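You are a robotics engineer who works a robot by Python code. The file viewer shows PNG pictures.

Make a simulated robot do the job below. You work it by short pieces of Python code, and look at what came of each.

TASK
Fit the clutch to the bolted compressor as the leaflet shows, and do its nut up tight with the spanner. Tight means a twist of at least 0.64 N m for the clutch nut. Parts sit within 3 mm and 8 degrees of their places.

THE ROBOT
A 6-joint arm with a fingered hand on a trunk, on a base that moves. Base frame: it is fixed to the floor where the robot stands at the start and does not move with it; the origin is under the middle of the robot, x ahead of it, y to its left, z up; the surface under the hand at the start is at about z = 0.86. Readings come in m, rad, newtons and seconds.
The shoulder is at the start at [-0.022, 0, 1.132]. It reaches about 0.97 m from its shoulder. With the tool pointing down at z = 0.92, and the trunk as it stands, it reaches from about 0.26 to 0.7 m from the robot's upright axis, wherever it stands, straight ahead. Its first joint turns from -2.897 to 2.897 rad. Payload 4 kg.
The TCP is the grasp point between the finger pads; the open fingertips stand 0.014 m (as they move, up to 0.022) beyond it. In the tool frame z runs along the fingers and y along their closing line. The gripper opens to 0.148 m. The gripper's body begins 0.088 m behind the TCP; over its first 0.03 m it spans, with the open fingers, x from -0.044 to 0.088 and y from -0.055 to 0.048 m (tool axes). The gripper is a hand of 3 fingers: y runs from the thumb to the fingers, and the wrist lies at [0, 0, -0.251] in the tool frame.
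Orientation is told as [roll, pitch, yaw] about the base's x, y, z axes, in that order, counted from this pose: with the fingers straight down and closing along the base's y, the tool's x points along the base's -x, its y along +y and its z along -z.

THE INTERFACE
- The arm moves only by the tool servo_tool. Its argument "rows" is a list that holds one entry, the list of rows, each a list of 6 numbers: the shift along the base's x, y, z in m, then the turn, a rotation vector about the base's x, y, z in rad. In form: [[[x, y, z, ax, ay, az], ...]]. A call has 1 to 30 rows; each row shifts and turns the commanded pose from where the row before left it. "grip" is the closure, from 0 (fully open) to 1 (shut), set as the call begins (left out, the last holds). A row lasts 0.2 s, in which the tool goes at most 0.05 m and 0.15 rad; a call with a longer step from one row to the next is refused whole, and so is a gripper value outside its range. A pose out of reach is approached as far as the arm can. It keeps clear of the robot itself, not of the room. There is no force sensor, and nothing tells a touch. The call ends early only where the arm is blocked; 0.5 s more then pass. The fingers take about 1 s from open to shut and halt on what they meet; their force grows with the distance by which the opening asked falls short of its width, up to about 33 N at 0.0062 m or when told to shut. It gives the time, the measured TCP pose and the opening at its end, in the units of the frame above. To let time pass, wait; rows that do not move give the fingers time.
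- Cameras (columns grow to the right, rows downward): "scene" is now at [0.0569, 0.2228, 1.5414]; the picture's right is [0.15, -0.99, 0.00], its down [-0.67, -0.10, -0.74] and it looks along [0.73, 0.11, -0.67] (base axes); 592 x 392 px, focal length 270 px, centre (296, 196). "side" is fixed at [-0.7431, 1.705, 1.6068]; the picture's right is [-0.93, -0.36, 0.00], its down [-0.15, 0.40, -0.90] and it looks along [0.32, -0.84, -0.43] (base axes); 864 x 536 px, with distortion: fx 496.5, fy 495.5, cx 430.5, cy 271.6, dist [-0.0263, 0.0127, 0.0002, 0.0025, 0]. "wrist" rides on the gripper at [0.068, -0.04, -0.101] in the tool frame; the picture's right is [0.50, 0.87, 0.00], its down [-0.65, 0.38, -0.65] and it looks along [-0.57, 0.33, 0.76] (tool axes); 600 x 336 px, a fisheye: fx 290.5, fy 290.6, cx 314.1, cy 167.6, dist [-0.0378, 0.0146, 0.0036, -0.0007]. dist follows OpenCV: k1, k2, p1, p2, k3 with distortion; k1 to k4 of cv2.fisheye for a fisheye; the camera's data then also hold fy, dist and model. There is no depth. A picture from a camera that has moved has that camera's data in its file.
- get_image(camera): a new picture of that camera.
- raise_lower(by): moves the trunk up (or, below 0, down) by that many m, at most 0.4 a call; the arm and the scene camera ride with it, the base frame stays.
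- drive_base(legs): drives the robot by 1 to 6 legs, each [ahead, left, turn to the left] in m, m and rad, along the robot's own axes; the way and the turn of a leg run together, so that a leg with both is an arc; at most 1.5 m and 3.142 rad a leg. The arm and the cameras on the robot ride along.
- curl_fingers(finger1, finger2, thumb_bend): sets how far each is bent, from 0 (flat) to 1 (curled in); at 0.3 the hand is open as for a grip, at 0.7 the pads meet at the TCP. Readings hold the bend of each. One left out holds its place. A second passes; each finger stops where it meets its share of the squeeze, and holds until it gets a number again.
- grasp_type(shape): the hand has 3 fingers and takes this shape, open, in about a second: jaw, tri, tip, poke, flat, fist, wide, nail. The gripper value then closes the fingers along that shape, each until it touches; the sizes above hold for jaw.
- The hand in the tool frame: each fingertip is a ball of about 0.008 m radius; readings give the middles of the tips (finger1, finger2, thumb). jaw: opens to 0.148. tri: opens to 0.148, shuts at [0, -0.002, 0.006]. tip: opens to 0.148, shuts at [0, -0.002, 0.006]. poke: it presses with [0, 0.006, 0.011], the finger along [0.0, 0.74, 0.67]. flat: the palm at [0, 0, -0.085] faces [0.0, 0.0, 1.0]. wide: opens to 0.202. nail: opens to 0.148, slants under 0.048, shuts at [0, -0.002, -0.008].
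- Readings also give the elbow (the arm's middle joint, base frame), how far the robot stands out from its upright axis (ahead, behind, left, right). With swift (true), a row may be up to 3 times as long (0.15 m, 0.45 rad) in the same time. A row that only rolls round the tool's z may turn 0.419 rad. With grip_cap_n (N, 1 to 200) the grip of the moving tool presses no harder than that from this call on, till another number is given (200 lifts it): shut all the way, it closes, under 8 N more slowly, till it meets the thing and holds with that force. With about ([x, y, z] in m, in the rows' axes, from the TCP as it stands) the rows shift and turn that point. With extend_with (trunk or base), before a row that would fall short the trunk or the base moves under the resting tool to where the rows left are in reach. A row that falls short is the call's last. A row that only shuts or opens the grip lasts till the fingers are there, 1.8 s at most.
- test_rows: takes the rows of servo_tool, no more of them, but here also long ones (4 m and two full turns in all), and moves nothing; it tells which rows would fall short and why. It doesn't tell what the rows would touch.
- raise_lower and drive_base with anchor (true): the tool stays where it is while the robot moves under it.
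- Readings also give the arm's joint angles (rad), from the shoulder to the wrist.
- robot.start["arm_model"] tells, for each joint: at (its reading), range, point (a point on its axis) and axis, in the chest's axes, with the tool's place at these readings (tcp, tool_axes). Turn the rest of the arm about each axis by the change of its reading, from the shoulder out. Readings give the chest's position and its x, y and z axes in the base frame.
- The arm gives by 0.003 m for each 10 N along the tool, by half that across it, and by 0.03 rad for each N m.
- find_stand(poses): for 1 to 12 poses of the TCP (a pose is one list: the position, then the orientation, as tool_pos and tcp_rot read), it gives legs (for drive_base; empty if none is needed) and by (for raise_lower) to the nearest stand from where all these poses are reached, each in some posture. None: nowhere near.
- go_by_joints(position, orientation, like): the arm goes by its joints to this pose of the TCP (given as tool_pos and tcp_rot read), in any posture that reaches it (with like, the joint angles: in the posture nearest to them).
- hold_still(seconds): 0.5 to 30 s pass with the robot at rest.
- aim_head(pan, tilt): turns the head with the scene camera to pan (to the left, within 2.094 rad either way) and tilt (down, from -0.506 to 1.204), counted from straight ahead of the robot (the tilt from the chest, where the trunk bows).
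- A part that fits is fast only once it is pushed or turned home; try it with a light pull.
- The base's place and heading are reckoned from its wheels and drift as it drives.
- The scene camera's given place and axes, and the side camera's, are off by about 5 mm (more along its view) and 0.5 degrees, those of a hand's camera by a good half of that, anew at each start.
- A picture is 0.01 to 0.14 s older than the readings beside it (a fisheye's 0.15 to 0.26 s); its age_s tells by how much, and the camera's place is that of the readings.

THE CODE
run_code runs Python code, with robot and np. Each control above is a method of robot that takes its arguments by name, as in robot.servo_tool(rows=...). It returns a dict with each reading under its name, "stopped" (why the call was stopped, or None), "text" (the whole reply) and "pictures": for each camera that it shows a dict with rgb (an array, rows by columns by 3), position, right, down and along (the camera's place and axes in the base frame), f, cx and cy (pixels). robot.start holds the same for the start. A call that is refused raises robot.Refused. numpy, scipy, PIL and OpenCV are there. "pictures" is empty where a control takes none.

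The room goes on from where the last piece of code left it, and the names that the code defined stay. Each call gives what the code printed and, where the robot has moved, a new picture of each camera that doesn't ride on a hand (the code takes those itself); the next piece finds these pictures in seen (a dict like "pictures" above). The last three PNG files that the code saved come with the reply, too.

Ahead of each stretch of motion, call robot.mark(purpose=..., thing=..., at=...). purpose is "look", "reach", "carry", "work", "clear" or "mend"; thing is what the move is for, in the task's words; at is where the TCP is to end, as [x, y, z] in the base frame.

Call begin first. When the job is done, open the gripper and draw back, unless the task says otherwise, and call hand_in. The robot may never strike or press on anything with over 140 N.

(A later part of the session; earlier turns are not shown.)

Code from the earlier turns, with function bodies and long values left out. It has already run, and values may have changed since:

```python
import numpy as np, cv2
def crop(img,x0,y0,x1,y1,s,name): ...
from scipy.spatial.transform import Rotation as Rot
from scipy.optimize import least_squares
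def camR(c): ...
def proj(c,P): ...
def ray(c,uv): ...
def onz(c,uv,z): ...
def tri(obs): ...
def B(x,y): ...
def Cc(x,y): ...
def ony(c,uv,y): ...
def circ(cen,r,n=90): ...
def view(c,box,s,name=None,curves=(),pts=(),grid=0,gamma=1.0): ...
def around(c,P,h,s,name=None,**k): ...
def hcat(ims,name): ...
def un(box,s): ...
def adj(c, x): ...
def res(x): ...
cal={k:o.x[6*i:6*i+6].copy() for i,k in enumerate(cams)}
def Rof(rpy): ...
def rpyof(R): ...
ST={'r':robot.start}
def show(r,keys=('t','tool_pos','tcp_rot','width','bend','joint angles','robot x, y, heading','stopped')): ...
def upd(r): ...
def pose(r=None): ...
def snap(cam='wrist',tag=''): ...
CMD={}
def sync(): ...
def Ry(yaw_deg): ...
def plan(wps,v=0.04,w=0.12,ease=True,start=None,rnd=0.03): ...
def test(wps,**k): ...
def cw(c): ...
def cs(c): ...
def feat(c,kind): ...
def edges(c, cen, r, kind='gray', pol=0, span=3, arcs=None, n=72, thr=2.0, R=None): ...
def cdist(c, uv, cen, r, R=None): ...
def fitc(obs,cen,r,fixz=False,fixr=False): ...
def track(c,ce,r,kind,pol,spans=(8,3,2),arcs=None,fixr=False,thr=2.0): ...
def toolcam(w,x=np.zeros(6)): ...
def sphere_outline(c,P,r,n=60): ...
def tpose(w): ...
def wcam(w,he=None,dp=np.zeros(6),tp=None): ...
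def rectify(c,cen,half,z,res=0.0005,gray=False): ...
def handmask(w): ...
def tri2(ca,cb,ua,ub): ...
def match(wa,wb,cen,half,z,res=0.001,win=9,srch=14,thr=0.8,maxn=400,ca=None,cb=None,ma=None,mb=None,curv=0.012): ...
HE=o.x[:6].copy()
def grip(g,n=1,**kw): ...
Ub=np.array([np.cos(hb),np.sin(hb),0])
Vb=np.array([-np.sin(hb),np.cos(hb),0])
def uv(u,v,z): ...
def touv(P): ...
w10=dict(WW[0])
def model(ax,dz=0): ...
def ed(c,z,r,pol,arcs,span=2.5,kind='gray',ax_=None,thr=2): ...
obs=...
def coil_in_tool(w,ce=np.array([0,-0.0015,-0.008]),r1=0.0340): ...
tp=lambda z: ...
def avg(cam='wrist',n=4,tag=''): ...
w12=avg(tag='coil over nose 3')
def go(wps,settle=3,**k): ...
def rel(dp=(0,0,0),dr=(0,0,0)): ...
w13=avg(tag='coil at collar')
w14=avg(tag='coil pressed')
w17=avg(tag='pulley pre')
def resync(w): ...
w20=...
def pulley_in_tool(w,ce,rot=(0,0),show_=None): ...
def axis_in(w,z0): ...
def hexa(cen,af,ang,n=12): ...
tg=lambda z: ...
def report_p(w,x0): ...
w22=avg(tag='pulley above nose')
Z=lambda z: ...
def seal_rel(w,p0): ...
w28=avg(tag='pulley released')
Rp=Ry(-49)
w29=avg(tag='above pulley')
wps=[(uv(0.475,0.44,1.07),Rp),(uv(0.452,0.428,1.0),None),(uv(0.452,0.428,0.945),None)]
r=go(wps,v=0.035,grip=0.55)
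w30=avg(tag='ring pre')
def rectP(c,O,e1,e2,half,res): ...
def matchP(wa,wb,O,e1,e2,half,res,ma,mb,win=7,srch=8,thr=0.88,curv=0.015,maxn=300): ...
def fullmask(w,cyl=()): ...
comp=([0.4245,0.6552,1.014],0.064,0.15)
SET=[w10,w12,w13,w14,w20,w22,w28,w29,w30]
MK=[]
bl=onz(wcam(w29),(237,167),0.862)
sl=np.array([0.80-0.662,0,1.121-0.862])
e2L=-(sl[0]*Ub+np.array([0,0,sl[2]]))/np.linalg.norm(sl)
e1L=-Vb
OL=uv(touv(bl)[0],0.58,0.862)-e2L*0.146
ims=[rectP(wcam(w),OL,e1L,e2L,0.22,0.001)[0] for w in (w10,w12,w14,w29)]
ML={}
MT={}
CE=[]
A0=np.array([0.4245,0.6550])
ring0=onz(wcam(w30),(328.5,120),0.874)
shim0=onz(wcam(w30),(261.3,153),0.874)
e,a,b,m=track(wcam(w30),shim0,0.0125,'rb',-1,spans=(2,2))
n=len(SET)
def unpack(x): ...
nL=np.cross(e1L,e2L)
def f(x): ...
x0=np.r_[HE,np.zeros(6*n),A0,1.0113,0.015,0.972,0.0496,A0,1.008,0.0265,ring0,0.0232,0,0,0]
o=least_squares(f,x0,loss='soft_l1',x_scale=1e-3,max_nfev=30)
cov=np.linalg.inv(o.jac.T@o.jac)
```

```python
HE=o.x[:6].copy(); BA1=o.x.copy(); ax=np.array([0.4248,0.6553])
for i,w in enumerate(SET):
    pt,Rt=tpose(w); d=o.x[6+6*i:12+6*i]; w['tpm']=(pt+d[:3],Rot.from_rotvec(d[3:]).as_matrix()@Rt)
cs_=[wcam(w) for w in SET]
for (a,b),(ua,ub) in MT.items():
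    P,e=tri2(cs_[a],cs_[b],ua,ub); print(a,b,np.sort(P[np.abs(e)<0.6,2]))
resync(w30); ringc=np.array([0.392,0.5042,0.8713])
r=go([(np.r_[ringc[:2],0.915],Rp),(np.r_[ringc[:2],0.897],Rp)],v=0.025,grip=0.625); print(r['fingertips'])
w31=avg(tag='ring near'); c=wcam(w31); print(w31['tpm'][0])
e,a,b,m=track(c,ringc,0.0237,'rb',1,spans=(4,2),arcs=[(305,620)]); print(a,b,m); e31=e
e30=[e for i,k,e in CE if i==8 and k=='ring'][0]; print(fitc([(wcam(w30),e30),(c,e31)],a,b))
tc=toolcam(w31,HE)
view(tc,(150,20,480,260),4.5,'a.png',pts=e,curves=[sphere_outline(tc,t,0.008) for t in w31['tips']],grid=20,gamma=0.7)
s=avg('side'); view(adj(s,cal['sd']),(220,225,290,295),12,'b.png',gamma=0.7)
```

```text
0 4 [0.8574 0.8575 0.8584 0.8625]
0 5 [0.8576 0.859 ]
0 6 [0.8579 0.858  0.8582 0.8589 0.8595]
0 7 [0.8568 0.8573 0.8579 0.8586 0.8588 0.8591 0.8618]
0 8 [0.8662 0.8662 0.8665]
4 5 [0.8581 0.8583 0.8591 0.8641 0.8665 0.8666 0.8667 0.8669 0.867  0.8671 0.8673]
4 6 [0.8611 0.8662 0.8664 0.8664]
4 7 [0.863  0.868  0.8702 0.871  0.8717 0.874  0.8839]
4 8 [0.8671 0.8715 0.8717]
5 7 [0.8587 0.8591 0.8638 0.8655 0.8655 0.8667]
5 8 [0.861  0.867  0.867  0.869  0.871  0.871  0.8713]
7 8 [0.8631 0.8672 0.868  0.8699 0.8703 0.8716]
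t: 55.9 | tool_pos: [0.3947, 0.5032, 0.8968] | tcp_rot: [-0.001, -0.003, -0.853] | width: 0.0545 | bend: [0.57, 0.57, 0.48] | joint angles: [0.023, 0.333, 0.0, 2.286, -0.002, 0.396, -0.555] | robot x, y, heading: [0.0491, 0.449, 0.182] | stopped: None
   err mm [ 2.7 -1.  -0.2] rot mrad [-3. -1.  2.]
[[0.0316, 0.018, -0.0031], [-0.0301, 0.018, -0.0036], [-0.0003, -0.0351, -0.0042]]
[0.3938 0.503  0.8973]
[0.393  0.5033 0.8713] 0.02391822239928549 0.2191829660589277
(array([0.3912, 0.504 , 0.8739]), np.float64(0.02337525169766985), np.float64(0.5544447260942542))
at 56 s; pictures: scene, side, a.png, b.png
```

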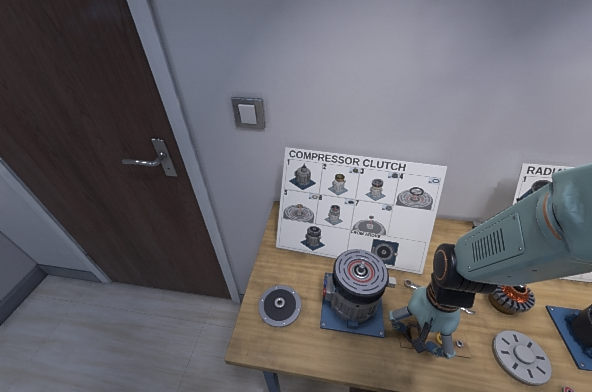

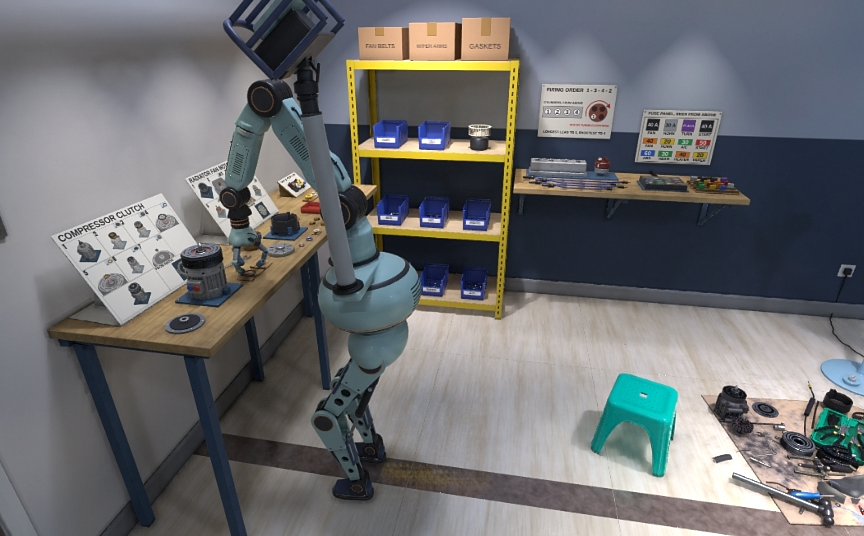

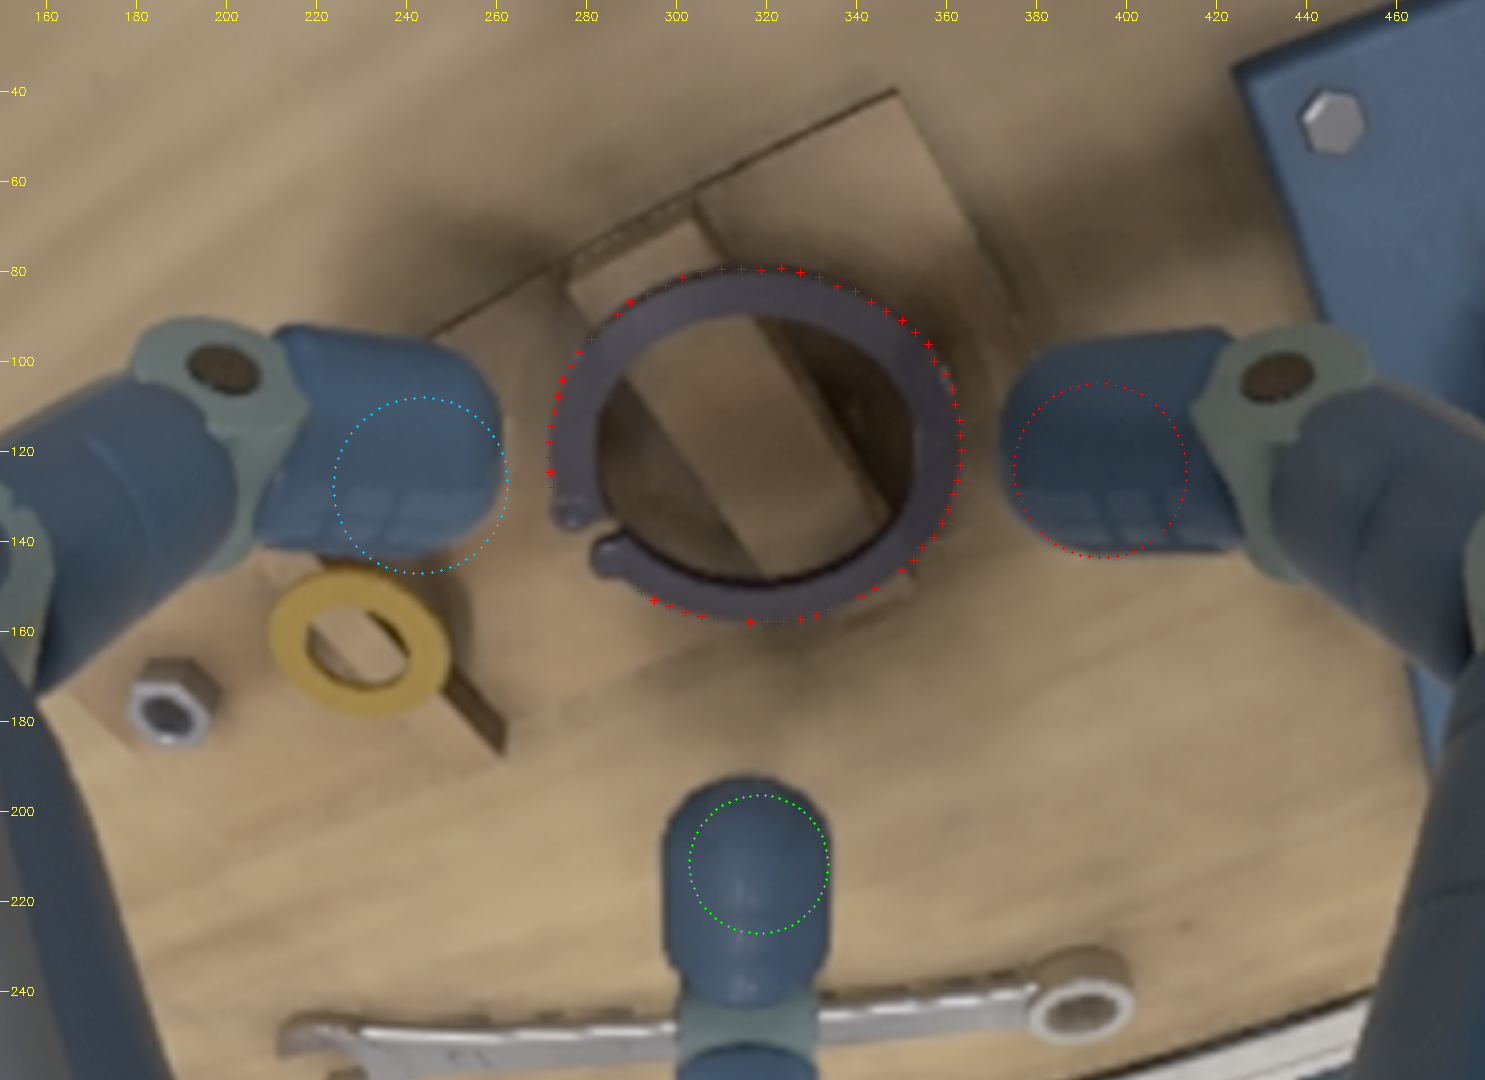

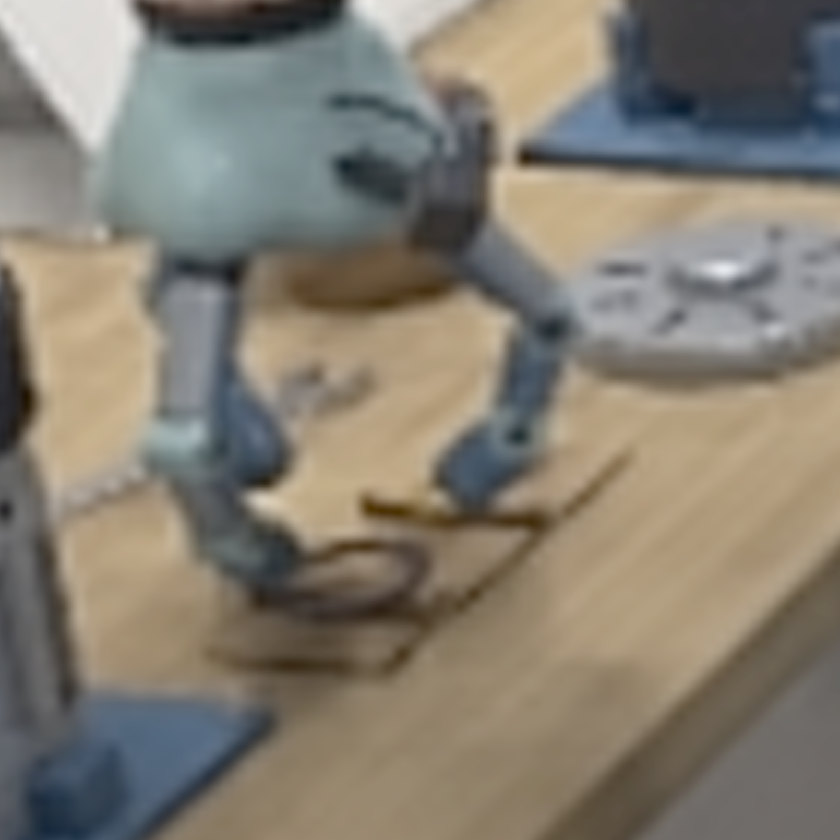

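```python
resync(w31)
r=go([((0.3930,0.5030,0.8755),Rp),((0.3930,0.5030,0.865),Rp)],v=0.008); print(r['fingertips'])
w32=avg(tag='ring at'); c=wcam(w32); print(w32['tpm'][0])
tc=toolcam(w32,HE)
def ring_in_tool(w,p0,r0=0.0238,arcs=None,spans=(4,2),kind='rb',pol=1):
    tc=toolcam(w,HE); p0=np.array(p0,float)
    for sp in spans:
        e=edges(tc,p0,r0,kind,pol,sp,arcs); o=least_squares(lambda x:cdist(tc,e,x,r0),p0,loss='soft_l1',f_scale=0.3,x_scale=1e-3); p0=o.x
    return p0,np.median(np.abs(o.fun)),e
e,a,b,m=track(c,np.array([0.393,0.5033,0.8713]),0.0238,'rb',1,spans=(5,2),arcs=[(125,195),(250,262),(305,325),(0,75)]); print(a,b,m)
view(tc,(190,40,440,240),5.5,'a.png',pts=e,curves=[sphere_outline(tc,t,0.008) for t in w32['tips']],grid=20,gamma=0.7)
```

```text
t: 58.2 | tool_pos: [0.3928, 0.5033, 0.8671] | tcp_rot: [-0.003, -0.003, -0.853] | width: 0.0548 | bend: [0.57, 0.57, 0.47] | joint angles: [0.021, 0.41, 0.0, 2.286, -0.003, 0.321, -0.552] | robot x, y, heading: [0.0491, 0.4489, 0.182] | stopped: None
   err mm [-0.2  0.3  2.1] rot mrad [-4.  0.  2.]
[[0.0308, 0.0183, -0.0042], [-0.0314, 0.0178, -0.0035], [-0.0003, -0.0351, -0.0042]]
[0.3925 0.5031 0.8678]
[0.3927 0.5029 0.8713] 0.023753946105312094 0.22959977137730406
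at 58 s; pictures: scene, side, a.png
```

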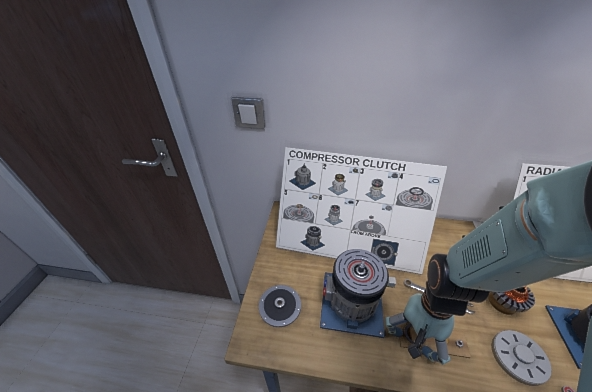

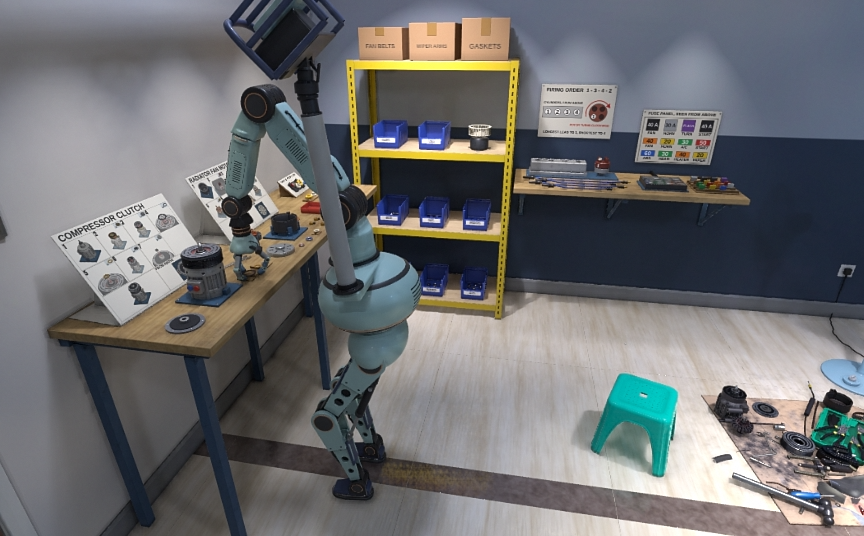

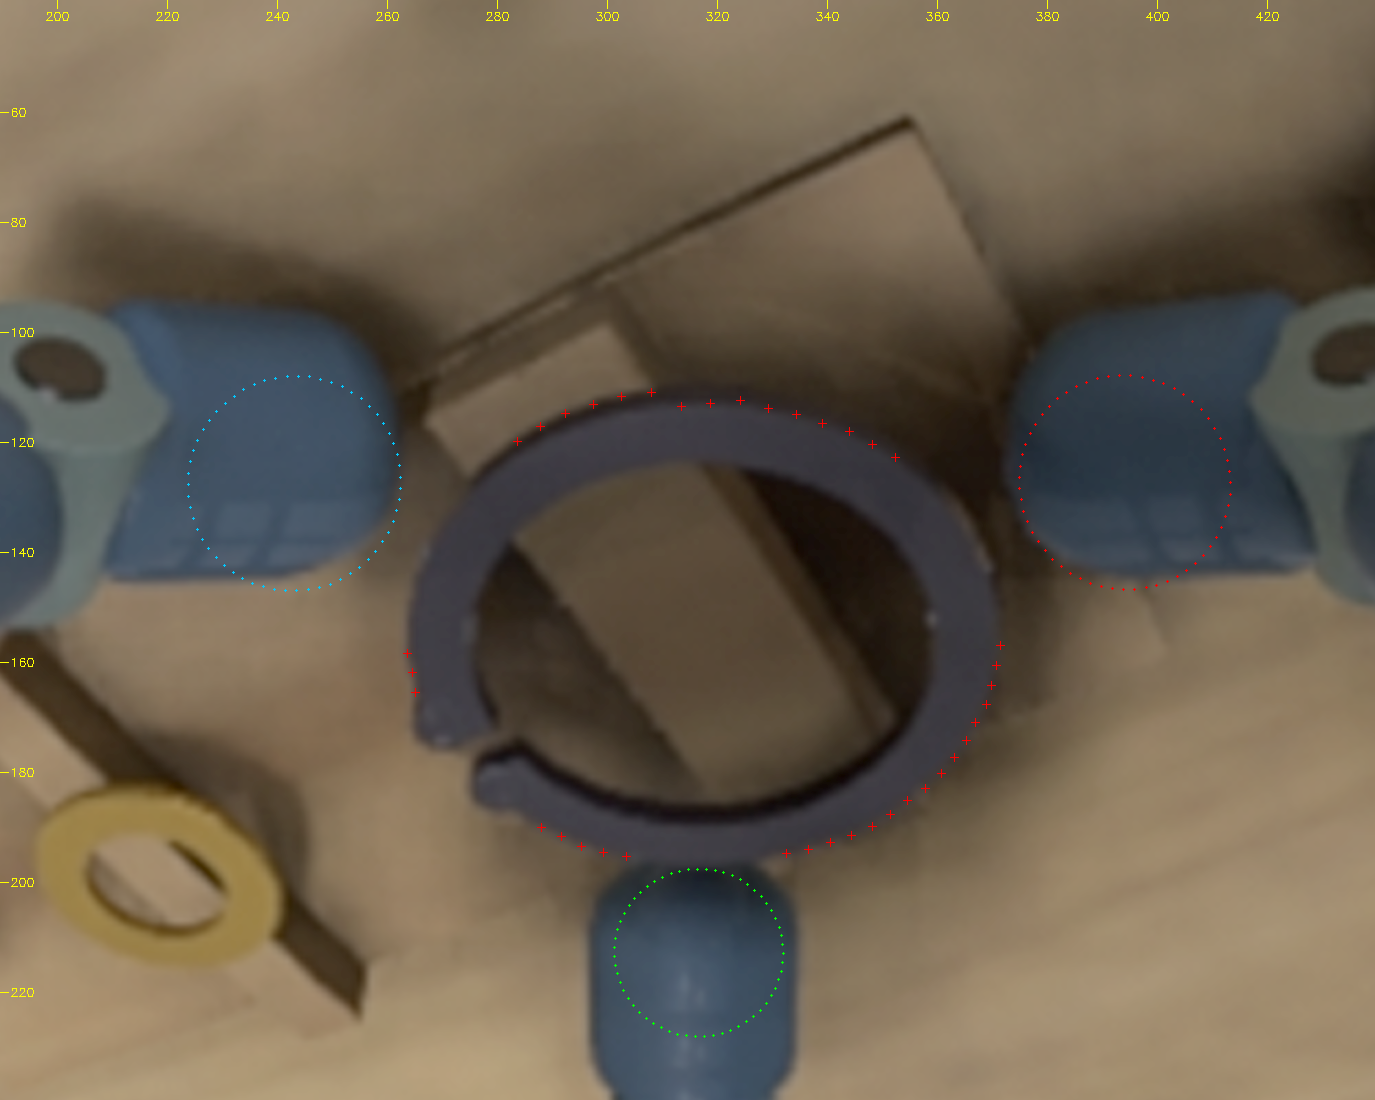

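```python
rows=[[0,0,-0.0005,0,0,0],[0]*6,[0]*6,[0]*6,[0]*6]
r=upd(robot.servo_tool(rows=[rows],grip=1.0,grip_cap_n=6)); CMD['p']=CMD['p']+[0,0,-0.0005]; show(r); print(r['fingertips'])
w33=avg(tag='ring gripped'); c=wcam(w33); print(w33['tpm'][0]); tc=toolcam(w33,HE)
e,a,b,m=track(c,np.array([0.393,0.5033,0.8713]),0.0238,'rb',1,spans=(5,2),arcs=[(125,195),(250,262),(305,325),(0,75)]); print(a,b,m)
view(tc,(190,40,440,240),5.5,'a.png',pts=e,curves=[sphere_outline(tc,t,0.008) for t in w33['tips']],grid=20,gamma=0.7)
```

```text
t: 59.7 | tool_pos: [0.3926, 0.5031, 0.863] | tcp_rot: [-0.001, -0.003, -0.853] | width: 0.038 | bend: [0.68, 0.66, 0.52] | joint angles: [0.023, 0.422, 0.0, 2.288, -0.002, 0.304, -0.553] | robot x, y, heading: [0.0491, 0.4489, 0.182] | stopped: None
[[0.0191, 0.0111, -0.0104], [-0.0226, 0.0109, -0.0085], [0.0001, -0.0266, -0.0103]]
[0.3932 0.503  0.8628]
[0.3926 0.5011 0.8713] 0.02394462286016692 0.40574912226197835
at 60 s; pictures: scene, side, a.png
```

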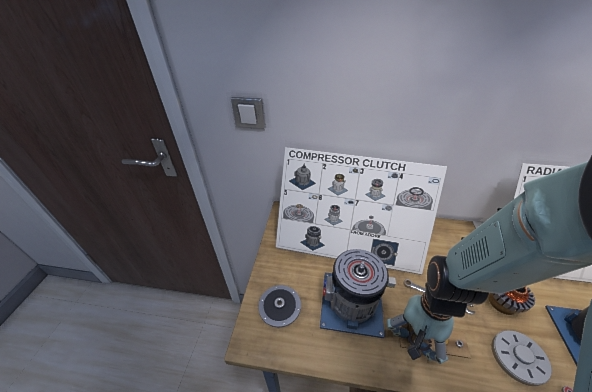

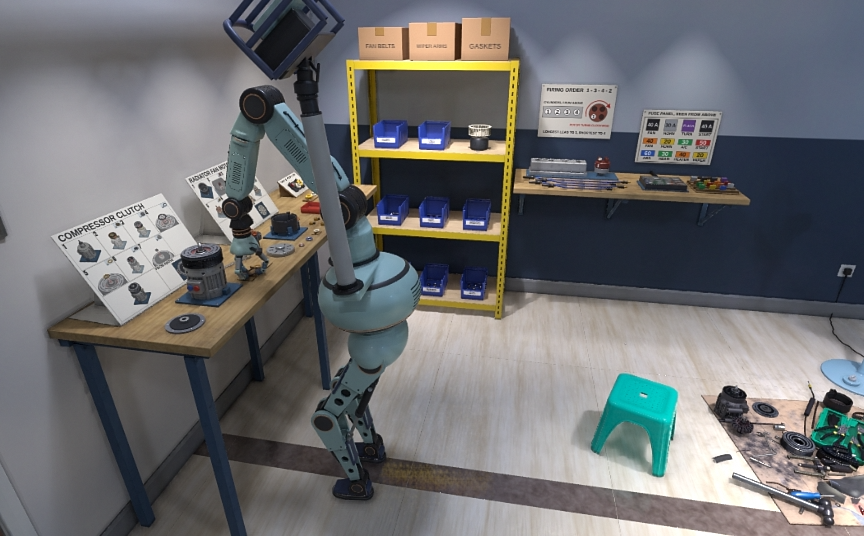

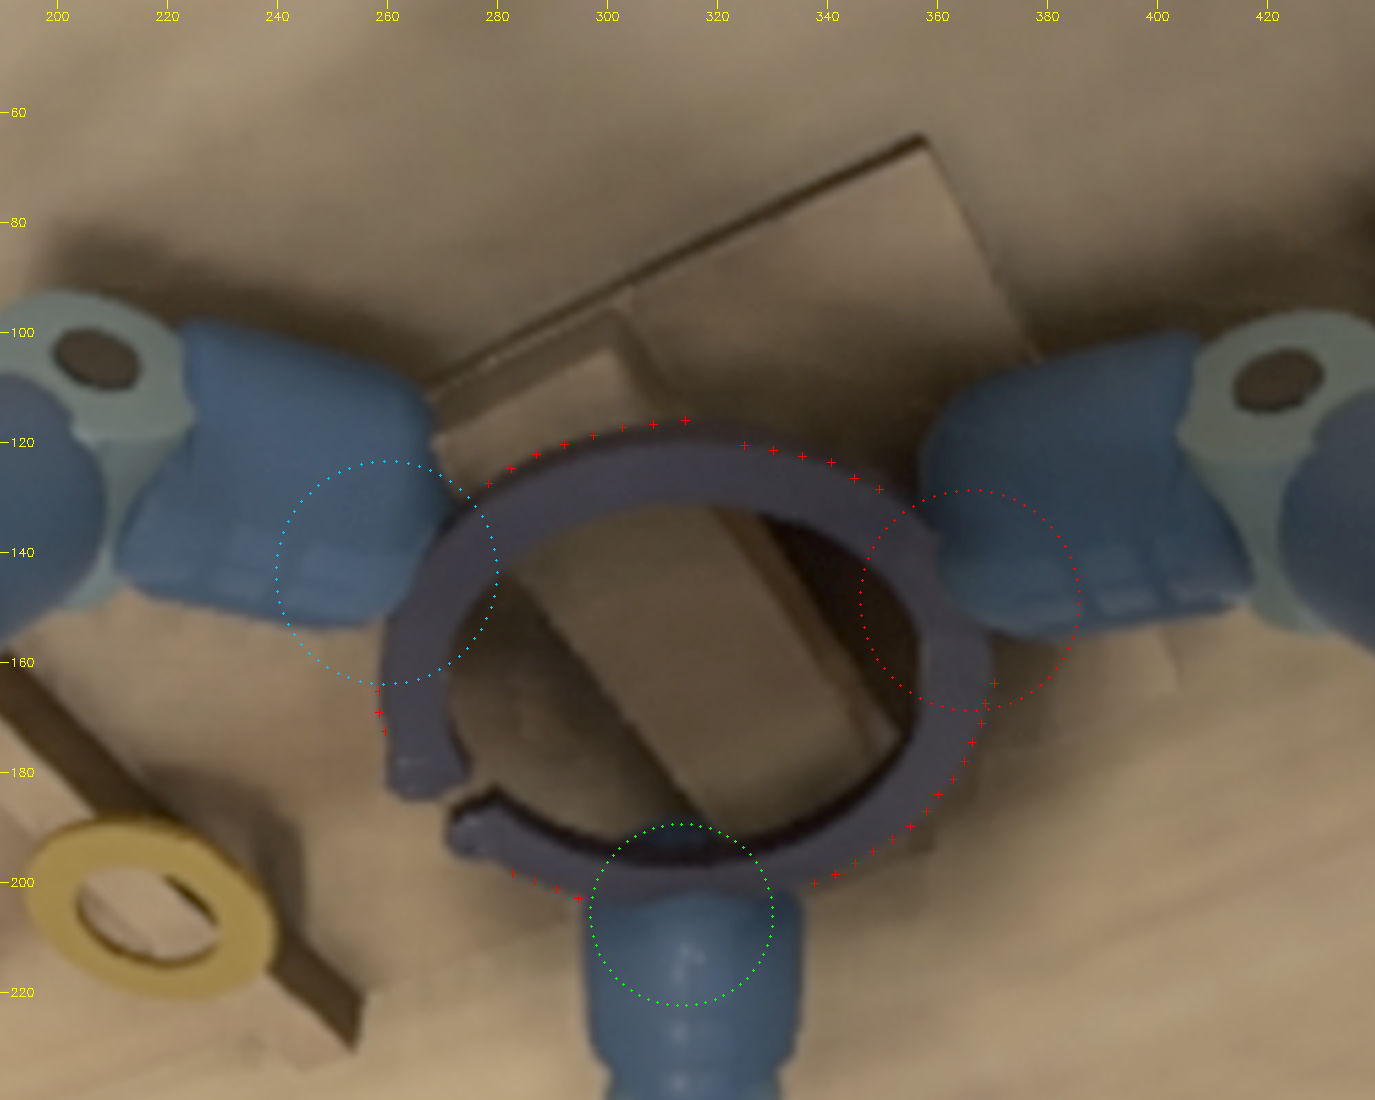

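```python
r=upd(robot.hold_still(seconds=0.5)); show(r); print(r['fingertips'])
w34=avg(tag='ring gripped 2'); c=wcam(w34); print(w34['tpm'][0],w34['tips']); tc=toolcam(w34,HE)
view(tc,(190,40,440,240),5.5,'a.png',curves=[sphere_outline(tc,t,0.008) for t in w34['tips']],grid=20,gamma=0.7)
s=avg('side'); view(adj(s,cal['sd']),(220,225,290,295),12,'b.png',gamma=0.7)
```

```text
t: 60.2 | tool_pos: [0.3943, 0.5032, 0.8636] | tcp_rot: [-0.001, -0.003, -0.853] | width: 0.0301 | bend: [0.71, 0.69, 0.54] | joint angles: [0.024, 0.422, 0.0, 2.288, 0.0, 0.304, -0.557] | robot x, y, heading: [0.0491, 0.4489, 0.182] | stopped: None
[[0.0156, 0.0092, -0.0109], [-0.0189, 0.008, -0.0086], [0.0004, -0.0247, -0.0091]]
[0.3942 0.5023 0.8636] [[0.0156, 0.0092, -0.0109], [-0.0189, 0.008, -0.0086], [0.0004, -0.0247, -0.0091]]
at 60 s; pictures: scene, side, a.png, b.png
```

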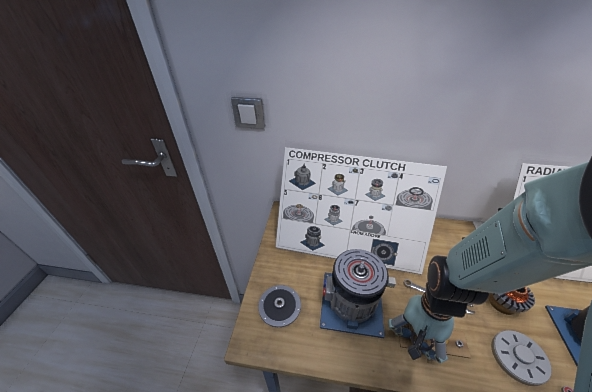

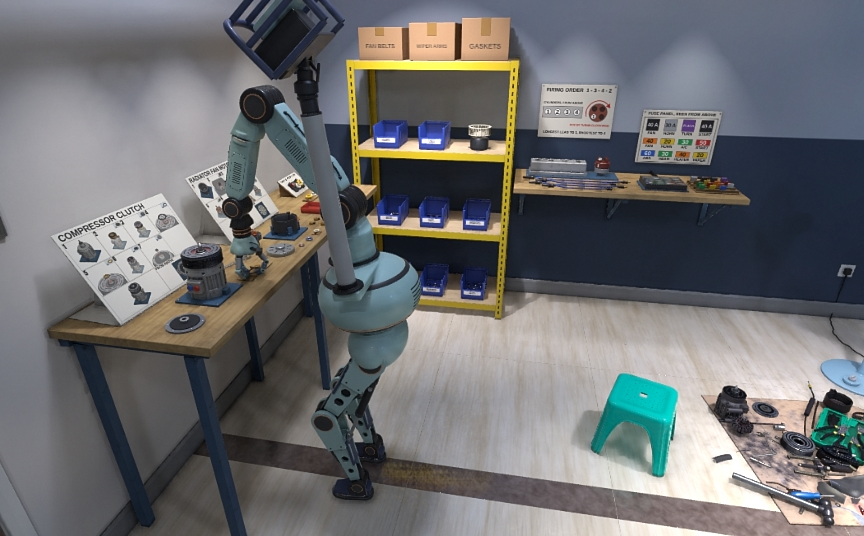

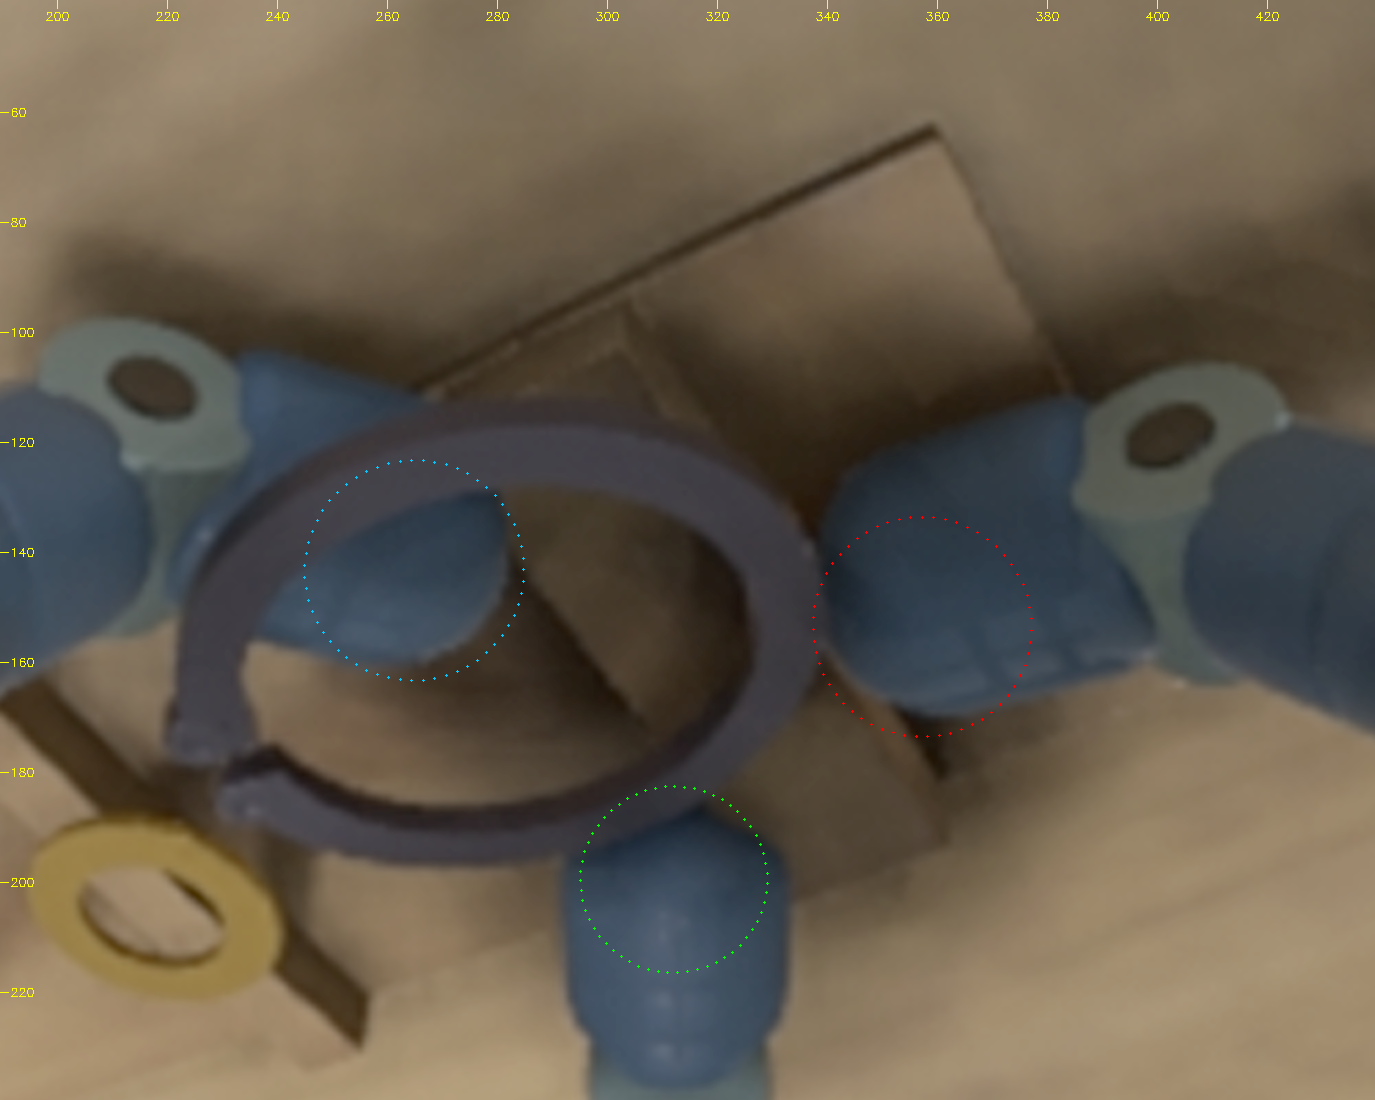

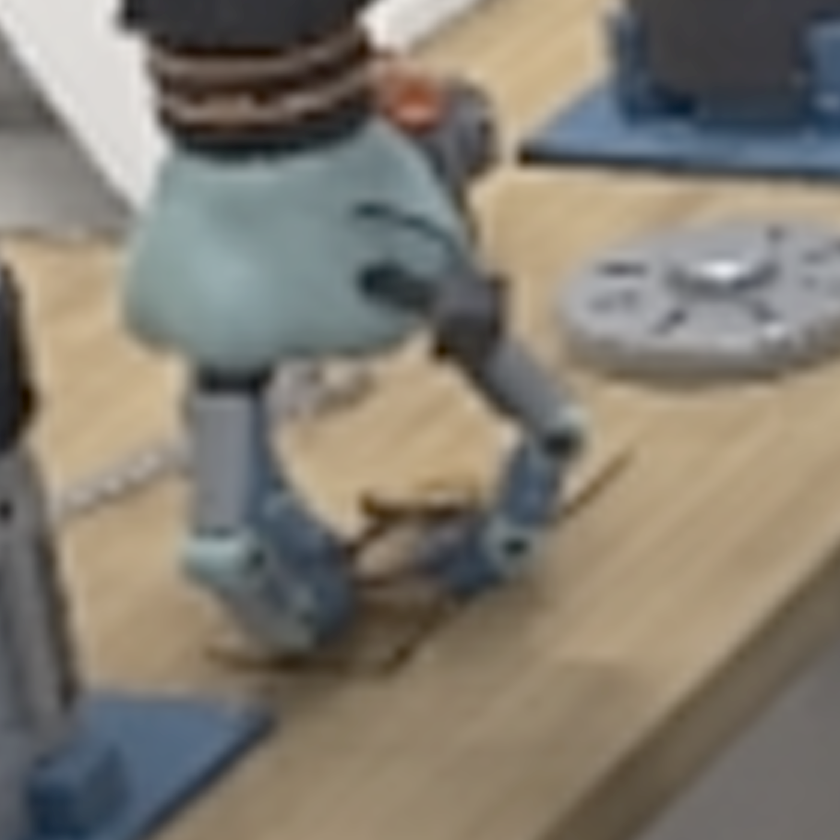

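```python
w35=avg(tag='ring tilted'); print(ST['r']['t'],w35['tips'],np.abs(w35['rgb'].astype(float)-w34['rgb']).mean())
r=robot.get_image(camera='wrist'); print({k:v for k,v in r.items() if k not in('pictures',)})
c=wcam(w35); T=un((190,40),5.5)
outer=[T(*p) for p in [(178,680),(185,620),(222,552),(290,497),(380,452),(470,428),(560,425),(650,440),(730,475),(790,530),(815,590),(812,660),(780,725),(720,785),(640,830),(540,860),(440,866),(350,855)]]
inner=[T(*p) for p in [(242,680),(252,615),(300,560),(380,515),(480,491),(570,490),(660,515),(725,565),(750,625),(738,690),(690,755),(620,797),(520,823),(420,826),(330,800)]]
def fit_ring(c,outer,inner,x0,ro=0.0238,ri=0.0183):
    def f(x):
        R=Rot.from_rotvec([x[3],x[4],0]).as_matrix()
        return np.r_[cdist(c,np.array(outer),x[:3],ro,R),cdist(c,np.array(inner),x[:3],ri,R)]
    o=least_squares(f,x0,loss='soft_l1',f_scale=0.5,x_scale=[1e-3]*3+[.05]*2); return o.x,o.cost,np.median(np.abs(o.fun))
T2=un((190,40),5.5); c32=wcam(w32)
print('inner r',fitc([(c32,np.array([T2(*p) for p in [(476,630),(490,565),(550,500),(640,463),(750,465),(850,500),(915,570),(935,645),(900,730),(830,790),(720,822),(610,812)]]))],np.array([0.3927,0.503,0.8713]),0.018,fixz=True))
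for x0 in ([0.39,0.49,0.878,-0.3,0],[0.39,0.49,0.878,0.3,0],[0.39,0.49,0.878,-0.3,0.3]):
    x,cost,m=fit_ring(c,outer,inner,x0); R=Rot.from_rotvec([x[3],x[4],0]).as_matrix(); print(x,cost,m,touv(x[:3]),touv(R[:,2]))
pt,Rt=w35['tpm']; print('tips',[touv(pt+Rt@np.array(t)) for t in w35['tips']])
for z in (0.869,):
    print('bar',[touv(onz(c32,T2(*p),z)) for p in [(424,425),(607,322),(515,540),(700,790),(700,468),(890,725)]])
print('board',[touv(onz(c32,T2(*p),0.861)) for p in [(910,122),(430,380)]])
s=avg('scene'); view(cs(s),(385,300,485,380),12,'a.png',gamma=0.7)
```

```text
60.2 [[0.0156, 0.0092, -0.0109], [-0.0189, 0.008, -0.0086], [0.0004, -0.0247, -0.0091]] 1.7101537698412699
{'stopped': None, 'text': 'taken', 'taken': ''}
inner r (array([0.3924, 0.5029, 0.8713]), np.float64(0.018513848981108676), np.float64(0.23930788166826084))
[ 0.3837  0.4902  0.8769 -0.1311  0.2145] 4.105937066096748 0.33668834782523815 [0.469  0.4094 0.8769] [0.2328 0.0876 0.9686]
[ 0.3837  0.4902  0.8769 -0.1311  0.2145] 4.105937066096185 0.33668845012987025 [0.469  0.4094 0.8769] [0.2328 0.0876 0.9686]
[ 0.3837  0.4902  0.8769 -0.1311  0.2145] 4.105937066096387 0.33668846928319485 [0.469  0.4094 0.8769] [0.2328 0.0876 0.9686]
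tips [array([0.4816, 0.4374, 0.8744]), array([0.498 , 0.4071, 0.8722]), array([0.46  , 0.4072, 0.8727])]
bar [array([0.4522, 0.4124, 0.869 ]), array([0.4518, 0.4285, 0.869 ]), array([0.4644, 0.4125, 0.869 ]), array([0.4946, 0.4119, 0.869 ]), array([0.4657, 0.4281, 0.869 ]), array([0.4959, 0.4297, 0.869 ])]
board [array([0.4515, 0.4534, 0.861 ]), array([0.4524, 0.4114, 0.861 ])]
at 60 s; pictures: a.png
```

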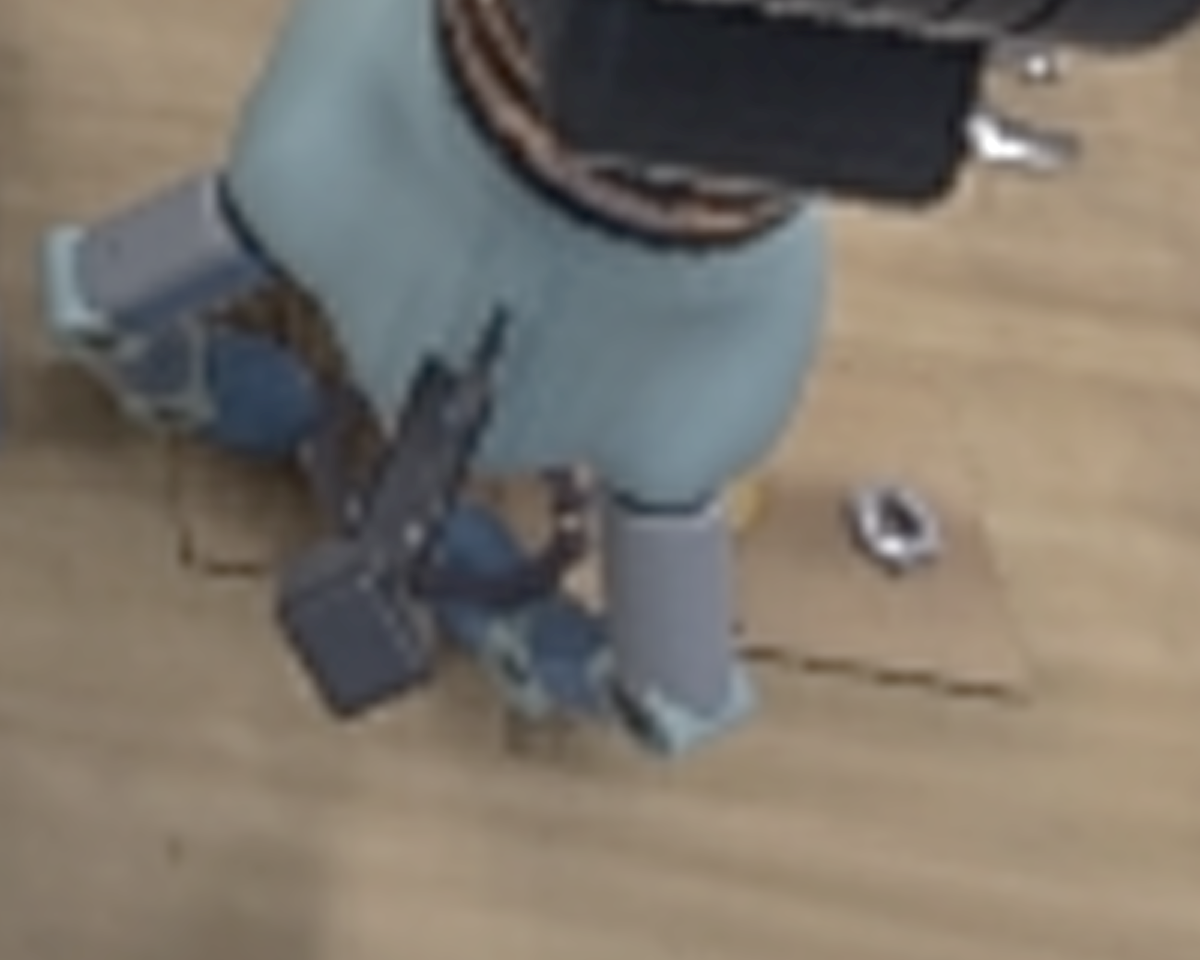

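```python
c33=wcam(w33)
o33=[T2(*p) for p in [(382,690),(388,620),(420,555),(490,498),(580,457),(690,441),(790,452),(880,492),(945,550),(985,630),(990,700),(955,785),(890,850),(820,888),(560,890)]]
i33=[T2(*p) for p in [(446,690),(462,625),(515,565),(600,520),(690,505),(790,522),(870,570),(918,640),(915,720),(870,795),(790,850),(690,868),(590,855),(530,825)]]
x,cost,m=fit_ring(c33,o33,i33,[0.3927,0.503,0.872,0,0],ri=0.0185); print(x,cost,m,touv(x[:3]))
o32=[T2(*p) for p in [(412,650),(420,570),(470,490),(560,430),(660,402),(760,402),(860,432),(940,495),(990,580),(998,670),(960,760),(880,830),(790,860),(600,852)]]
i32=[T2(*p) for p in [(476,630),(490,565),(550,500),(640,463),(750,465),(850,500),(915,570),(935,645),(900,730),(830,790),(720,822),(610,812)]]
x2,cost,m=fit_ring(c32,o32,i32,[0.3927,0.503,0.872,0,0],ri=0.0185); print(x2,cost,m,touv(x2[:3]))
# side view of the thumb and finger 1: rectify on each finger's own plane
def fplane(w,k,half=0.03,res=0.0001):
    tc=toolcam(w,HE); t=np.array(w['tips'][k]); az=np.radians([30,150,270][k]); u=np.array([np.cos(az),np.sin(az),0])
    O=t+u*0.01; im,f,q=rectP(tc,O,u*(1 if k==0 else -1),np.array([0,0,1.]),half,res); im=(255*(im/255.)**0.7).astype(np.uint8)
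    n=len(im); cx=int(n/2+(-1 if k==0 else 1)*0.01/res); cv2.circle(im,(cx,n//2),int(0.008/res),(255,0,0),1); cv2.drawMarker(im,(cx,n//2),(255,0,0))
    return im
hcat([fplane(w,0,0.025) for w in (w17,w30,w32)],'a.png')
hcat([fplane(w,0,0.025) for w in (w33,w35)]+[fplane(w35,2,0.025)],'b.png')
```

```text
[ 0.3935  0.5015  0.8713 -0.0175  0.0042] 1.1951795505754377 0.17553565307570534 [0.4807 0.4186 0.8713]
[ 0.3934  0.5029  0.8704  0.0136 -0.0324] 2.828126378358121 0.29332572078162333 [0.4809 0.42   0.8704]
at 60 s; pictures: a.png, b.png
```

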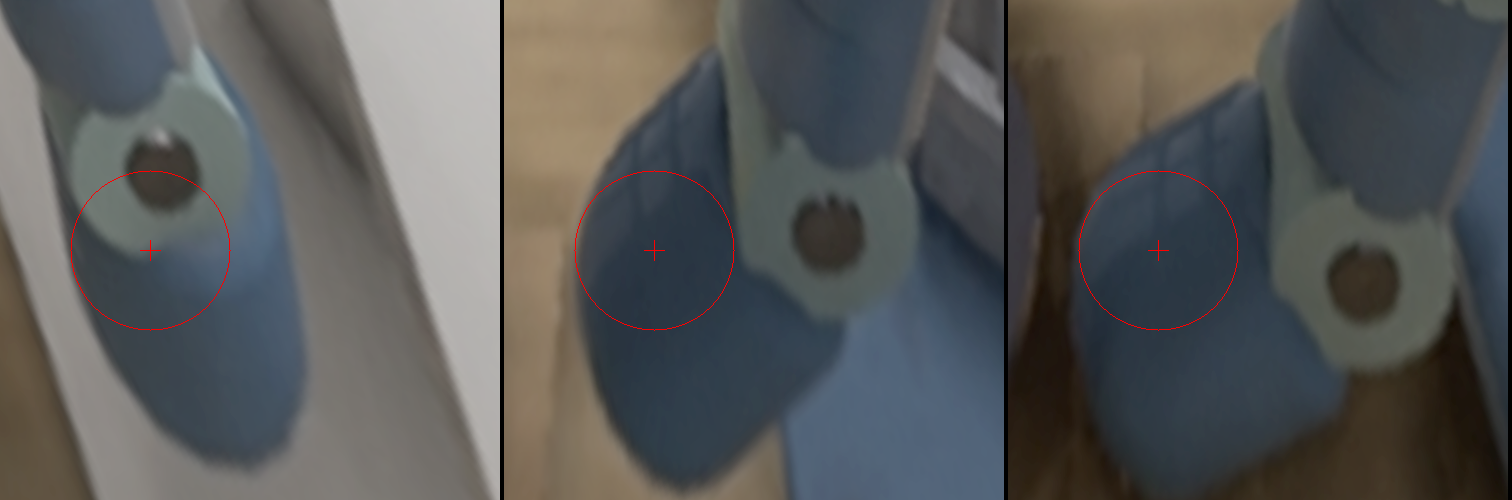

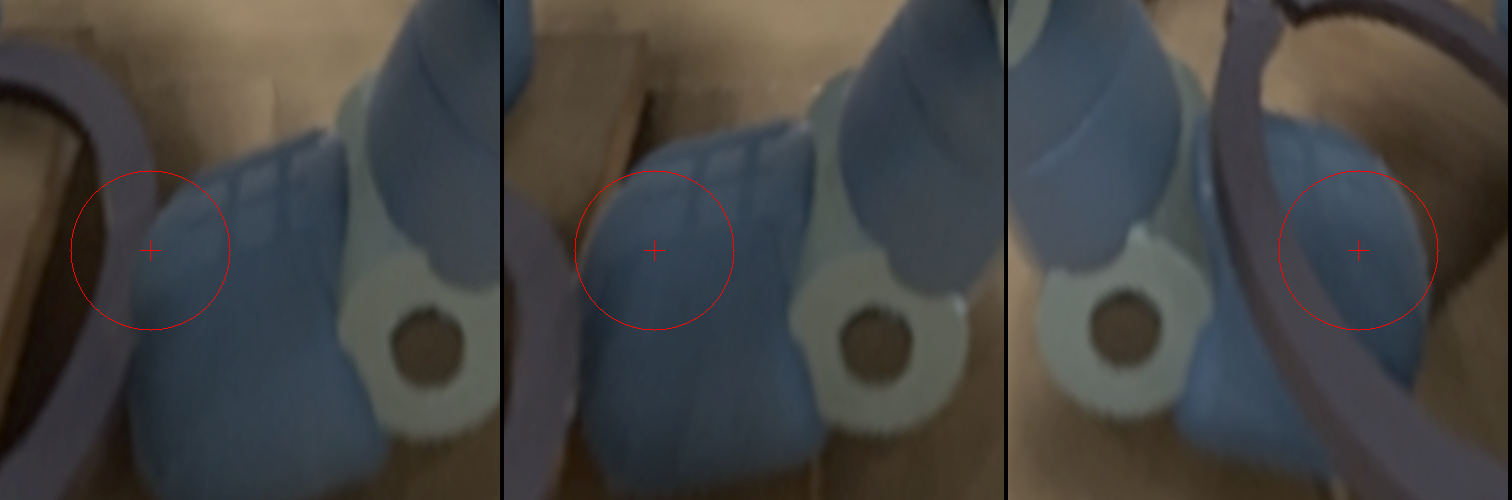

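```python
robot.mark(purpose='mend',thing='snap ring',at=[0.401,0.516,0.885])
def ring_pose(w,x0,spans=(5,3,2),name=None,ro=0.0238,ri=0.0185):
    c=wcam(w); x=np.array(x0,float); im=c['rgb'].astype(float)
    # the ring is violet grey: red about equal to green, blue above green; wood has red>>blue, fingers blue>>red
    sc_=np.exp(-(((im[...,0]-im[...,1])/(im.mean(2)+8)-0.04)/0.10)**2-(((im[...,2]-im[...,1])/(im.mean(2)+8)-0.17)/0.12)**2)
    d=dict(c); d['rgb']=np.repeat((sc_*255)[...,None],3,2)
    for sp in spans:
        R=Rot.from_rotvec([x[3],x[4],0]).as_matrix()
        eo=edges(d,x[:3],ro,'gray',-1,sp,R=R,thr=15); ei=edges(d,x[:3],ri,'gray',1,sp,R=R,thr=15)
        x,cost,m=fit_ring(c,eo,ei,x,ro,ri)
    R=Rot.from_rotvec([x[3],x[4],0]).as_matrix()
    if name:
        C=lambda r_:x[:3]+circ([0,0,0],r_)@R.T
        view(c,(190,40,440,240),5,name,curves=[C(ro),C(ri)],grid=20,gamma=0.7)
    print('ring uv',touv(x[:3]),'normal',touv(R[:,2]),m); return x
xr=np.array([0.3837,0.4902,0.8769,-0.1311,0.2145])
xr=ring_pose(w35,xr)
r=go([rel((0,0,0.007))],v=0.0025,ease=False,grip=0.77); print(r['fingertips'])
w36=avg(tag='mend A'); xr=ring_pose(w36,xr+[0,0,0.003,0,0],name='a.png')
pt,Rt=w36['tpm']; print('tips',[touv(pt+Rt@np.array(t)) for t in w36['tips']])
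```

```text
ring uv [0.4668 0.4112 0.8803] normal [0.2729 0.0745 0.9592] 0.6289542449492106
t: 61.6 | tool_pos: [0.3926, 0.503, 0.8676] | tcp_rot: [-0.001, -0.003, -0.853] | width: 0.0351 | bend: [0.66, 0.64, 0.54] | joint angles: [0.023, 0.407, 0.0, 2.29, -0.002, 0.318, -0.555] | robot x, y, heading: [0.0491, 0.449, 0.182] | stopped: None
   err mm [-0.4  0.  -3.9] rot mrad [-3. -1.  2.]
[[0.021, 0.0124, -0.0076], [-0.0233, 0.0125, -0.0082], [0.0004, -0.0255, -0.0077]]
ring uv [0.4655 0.4105 0.8822] normal [0.3448 0.1311 0.9295] 0.5743650719354845
tips [array([0.4802, 0.4439, 0.8752]), array([0.5027, 0.4058, 0.876 ]), array([0.4579, 0.407 , 0.8754])]
at 62 s; pictures: scene, side, a.png
```

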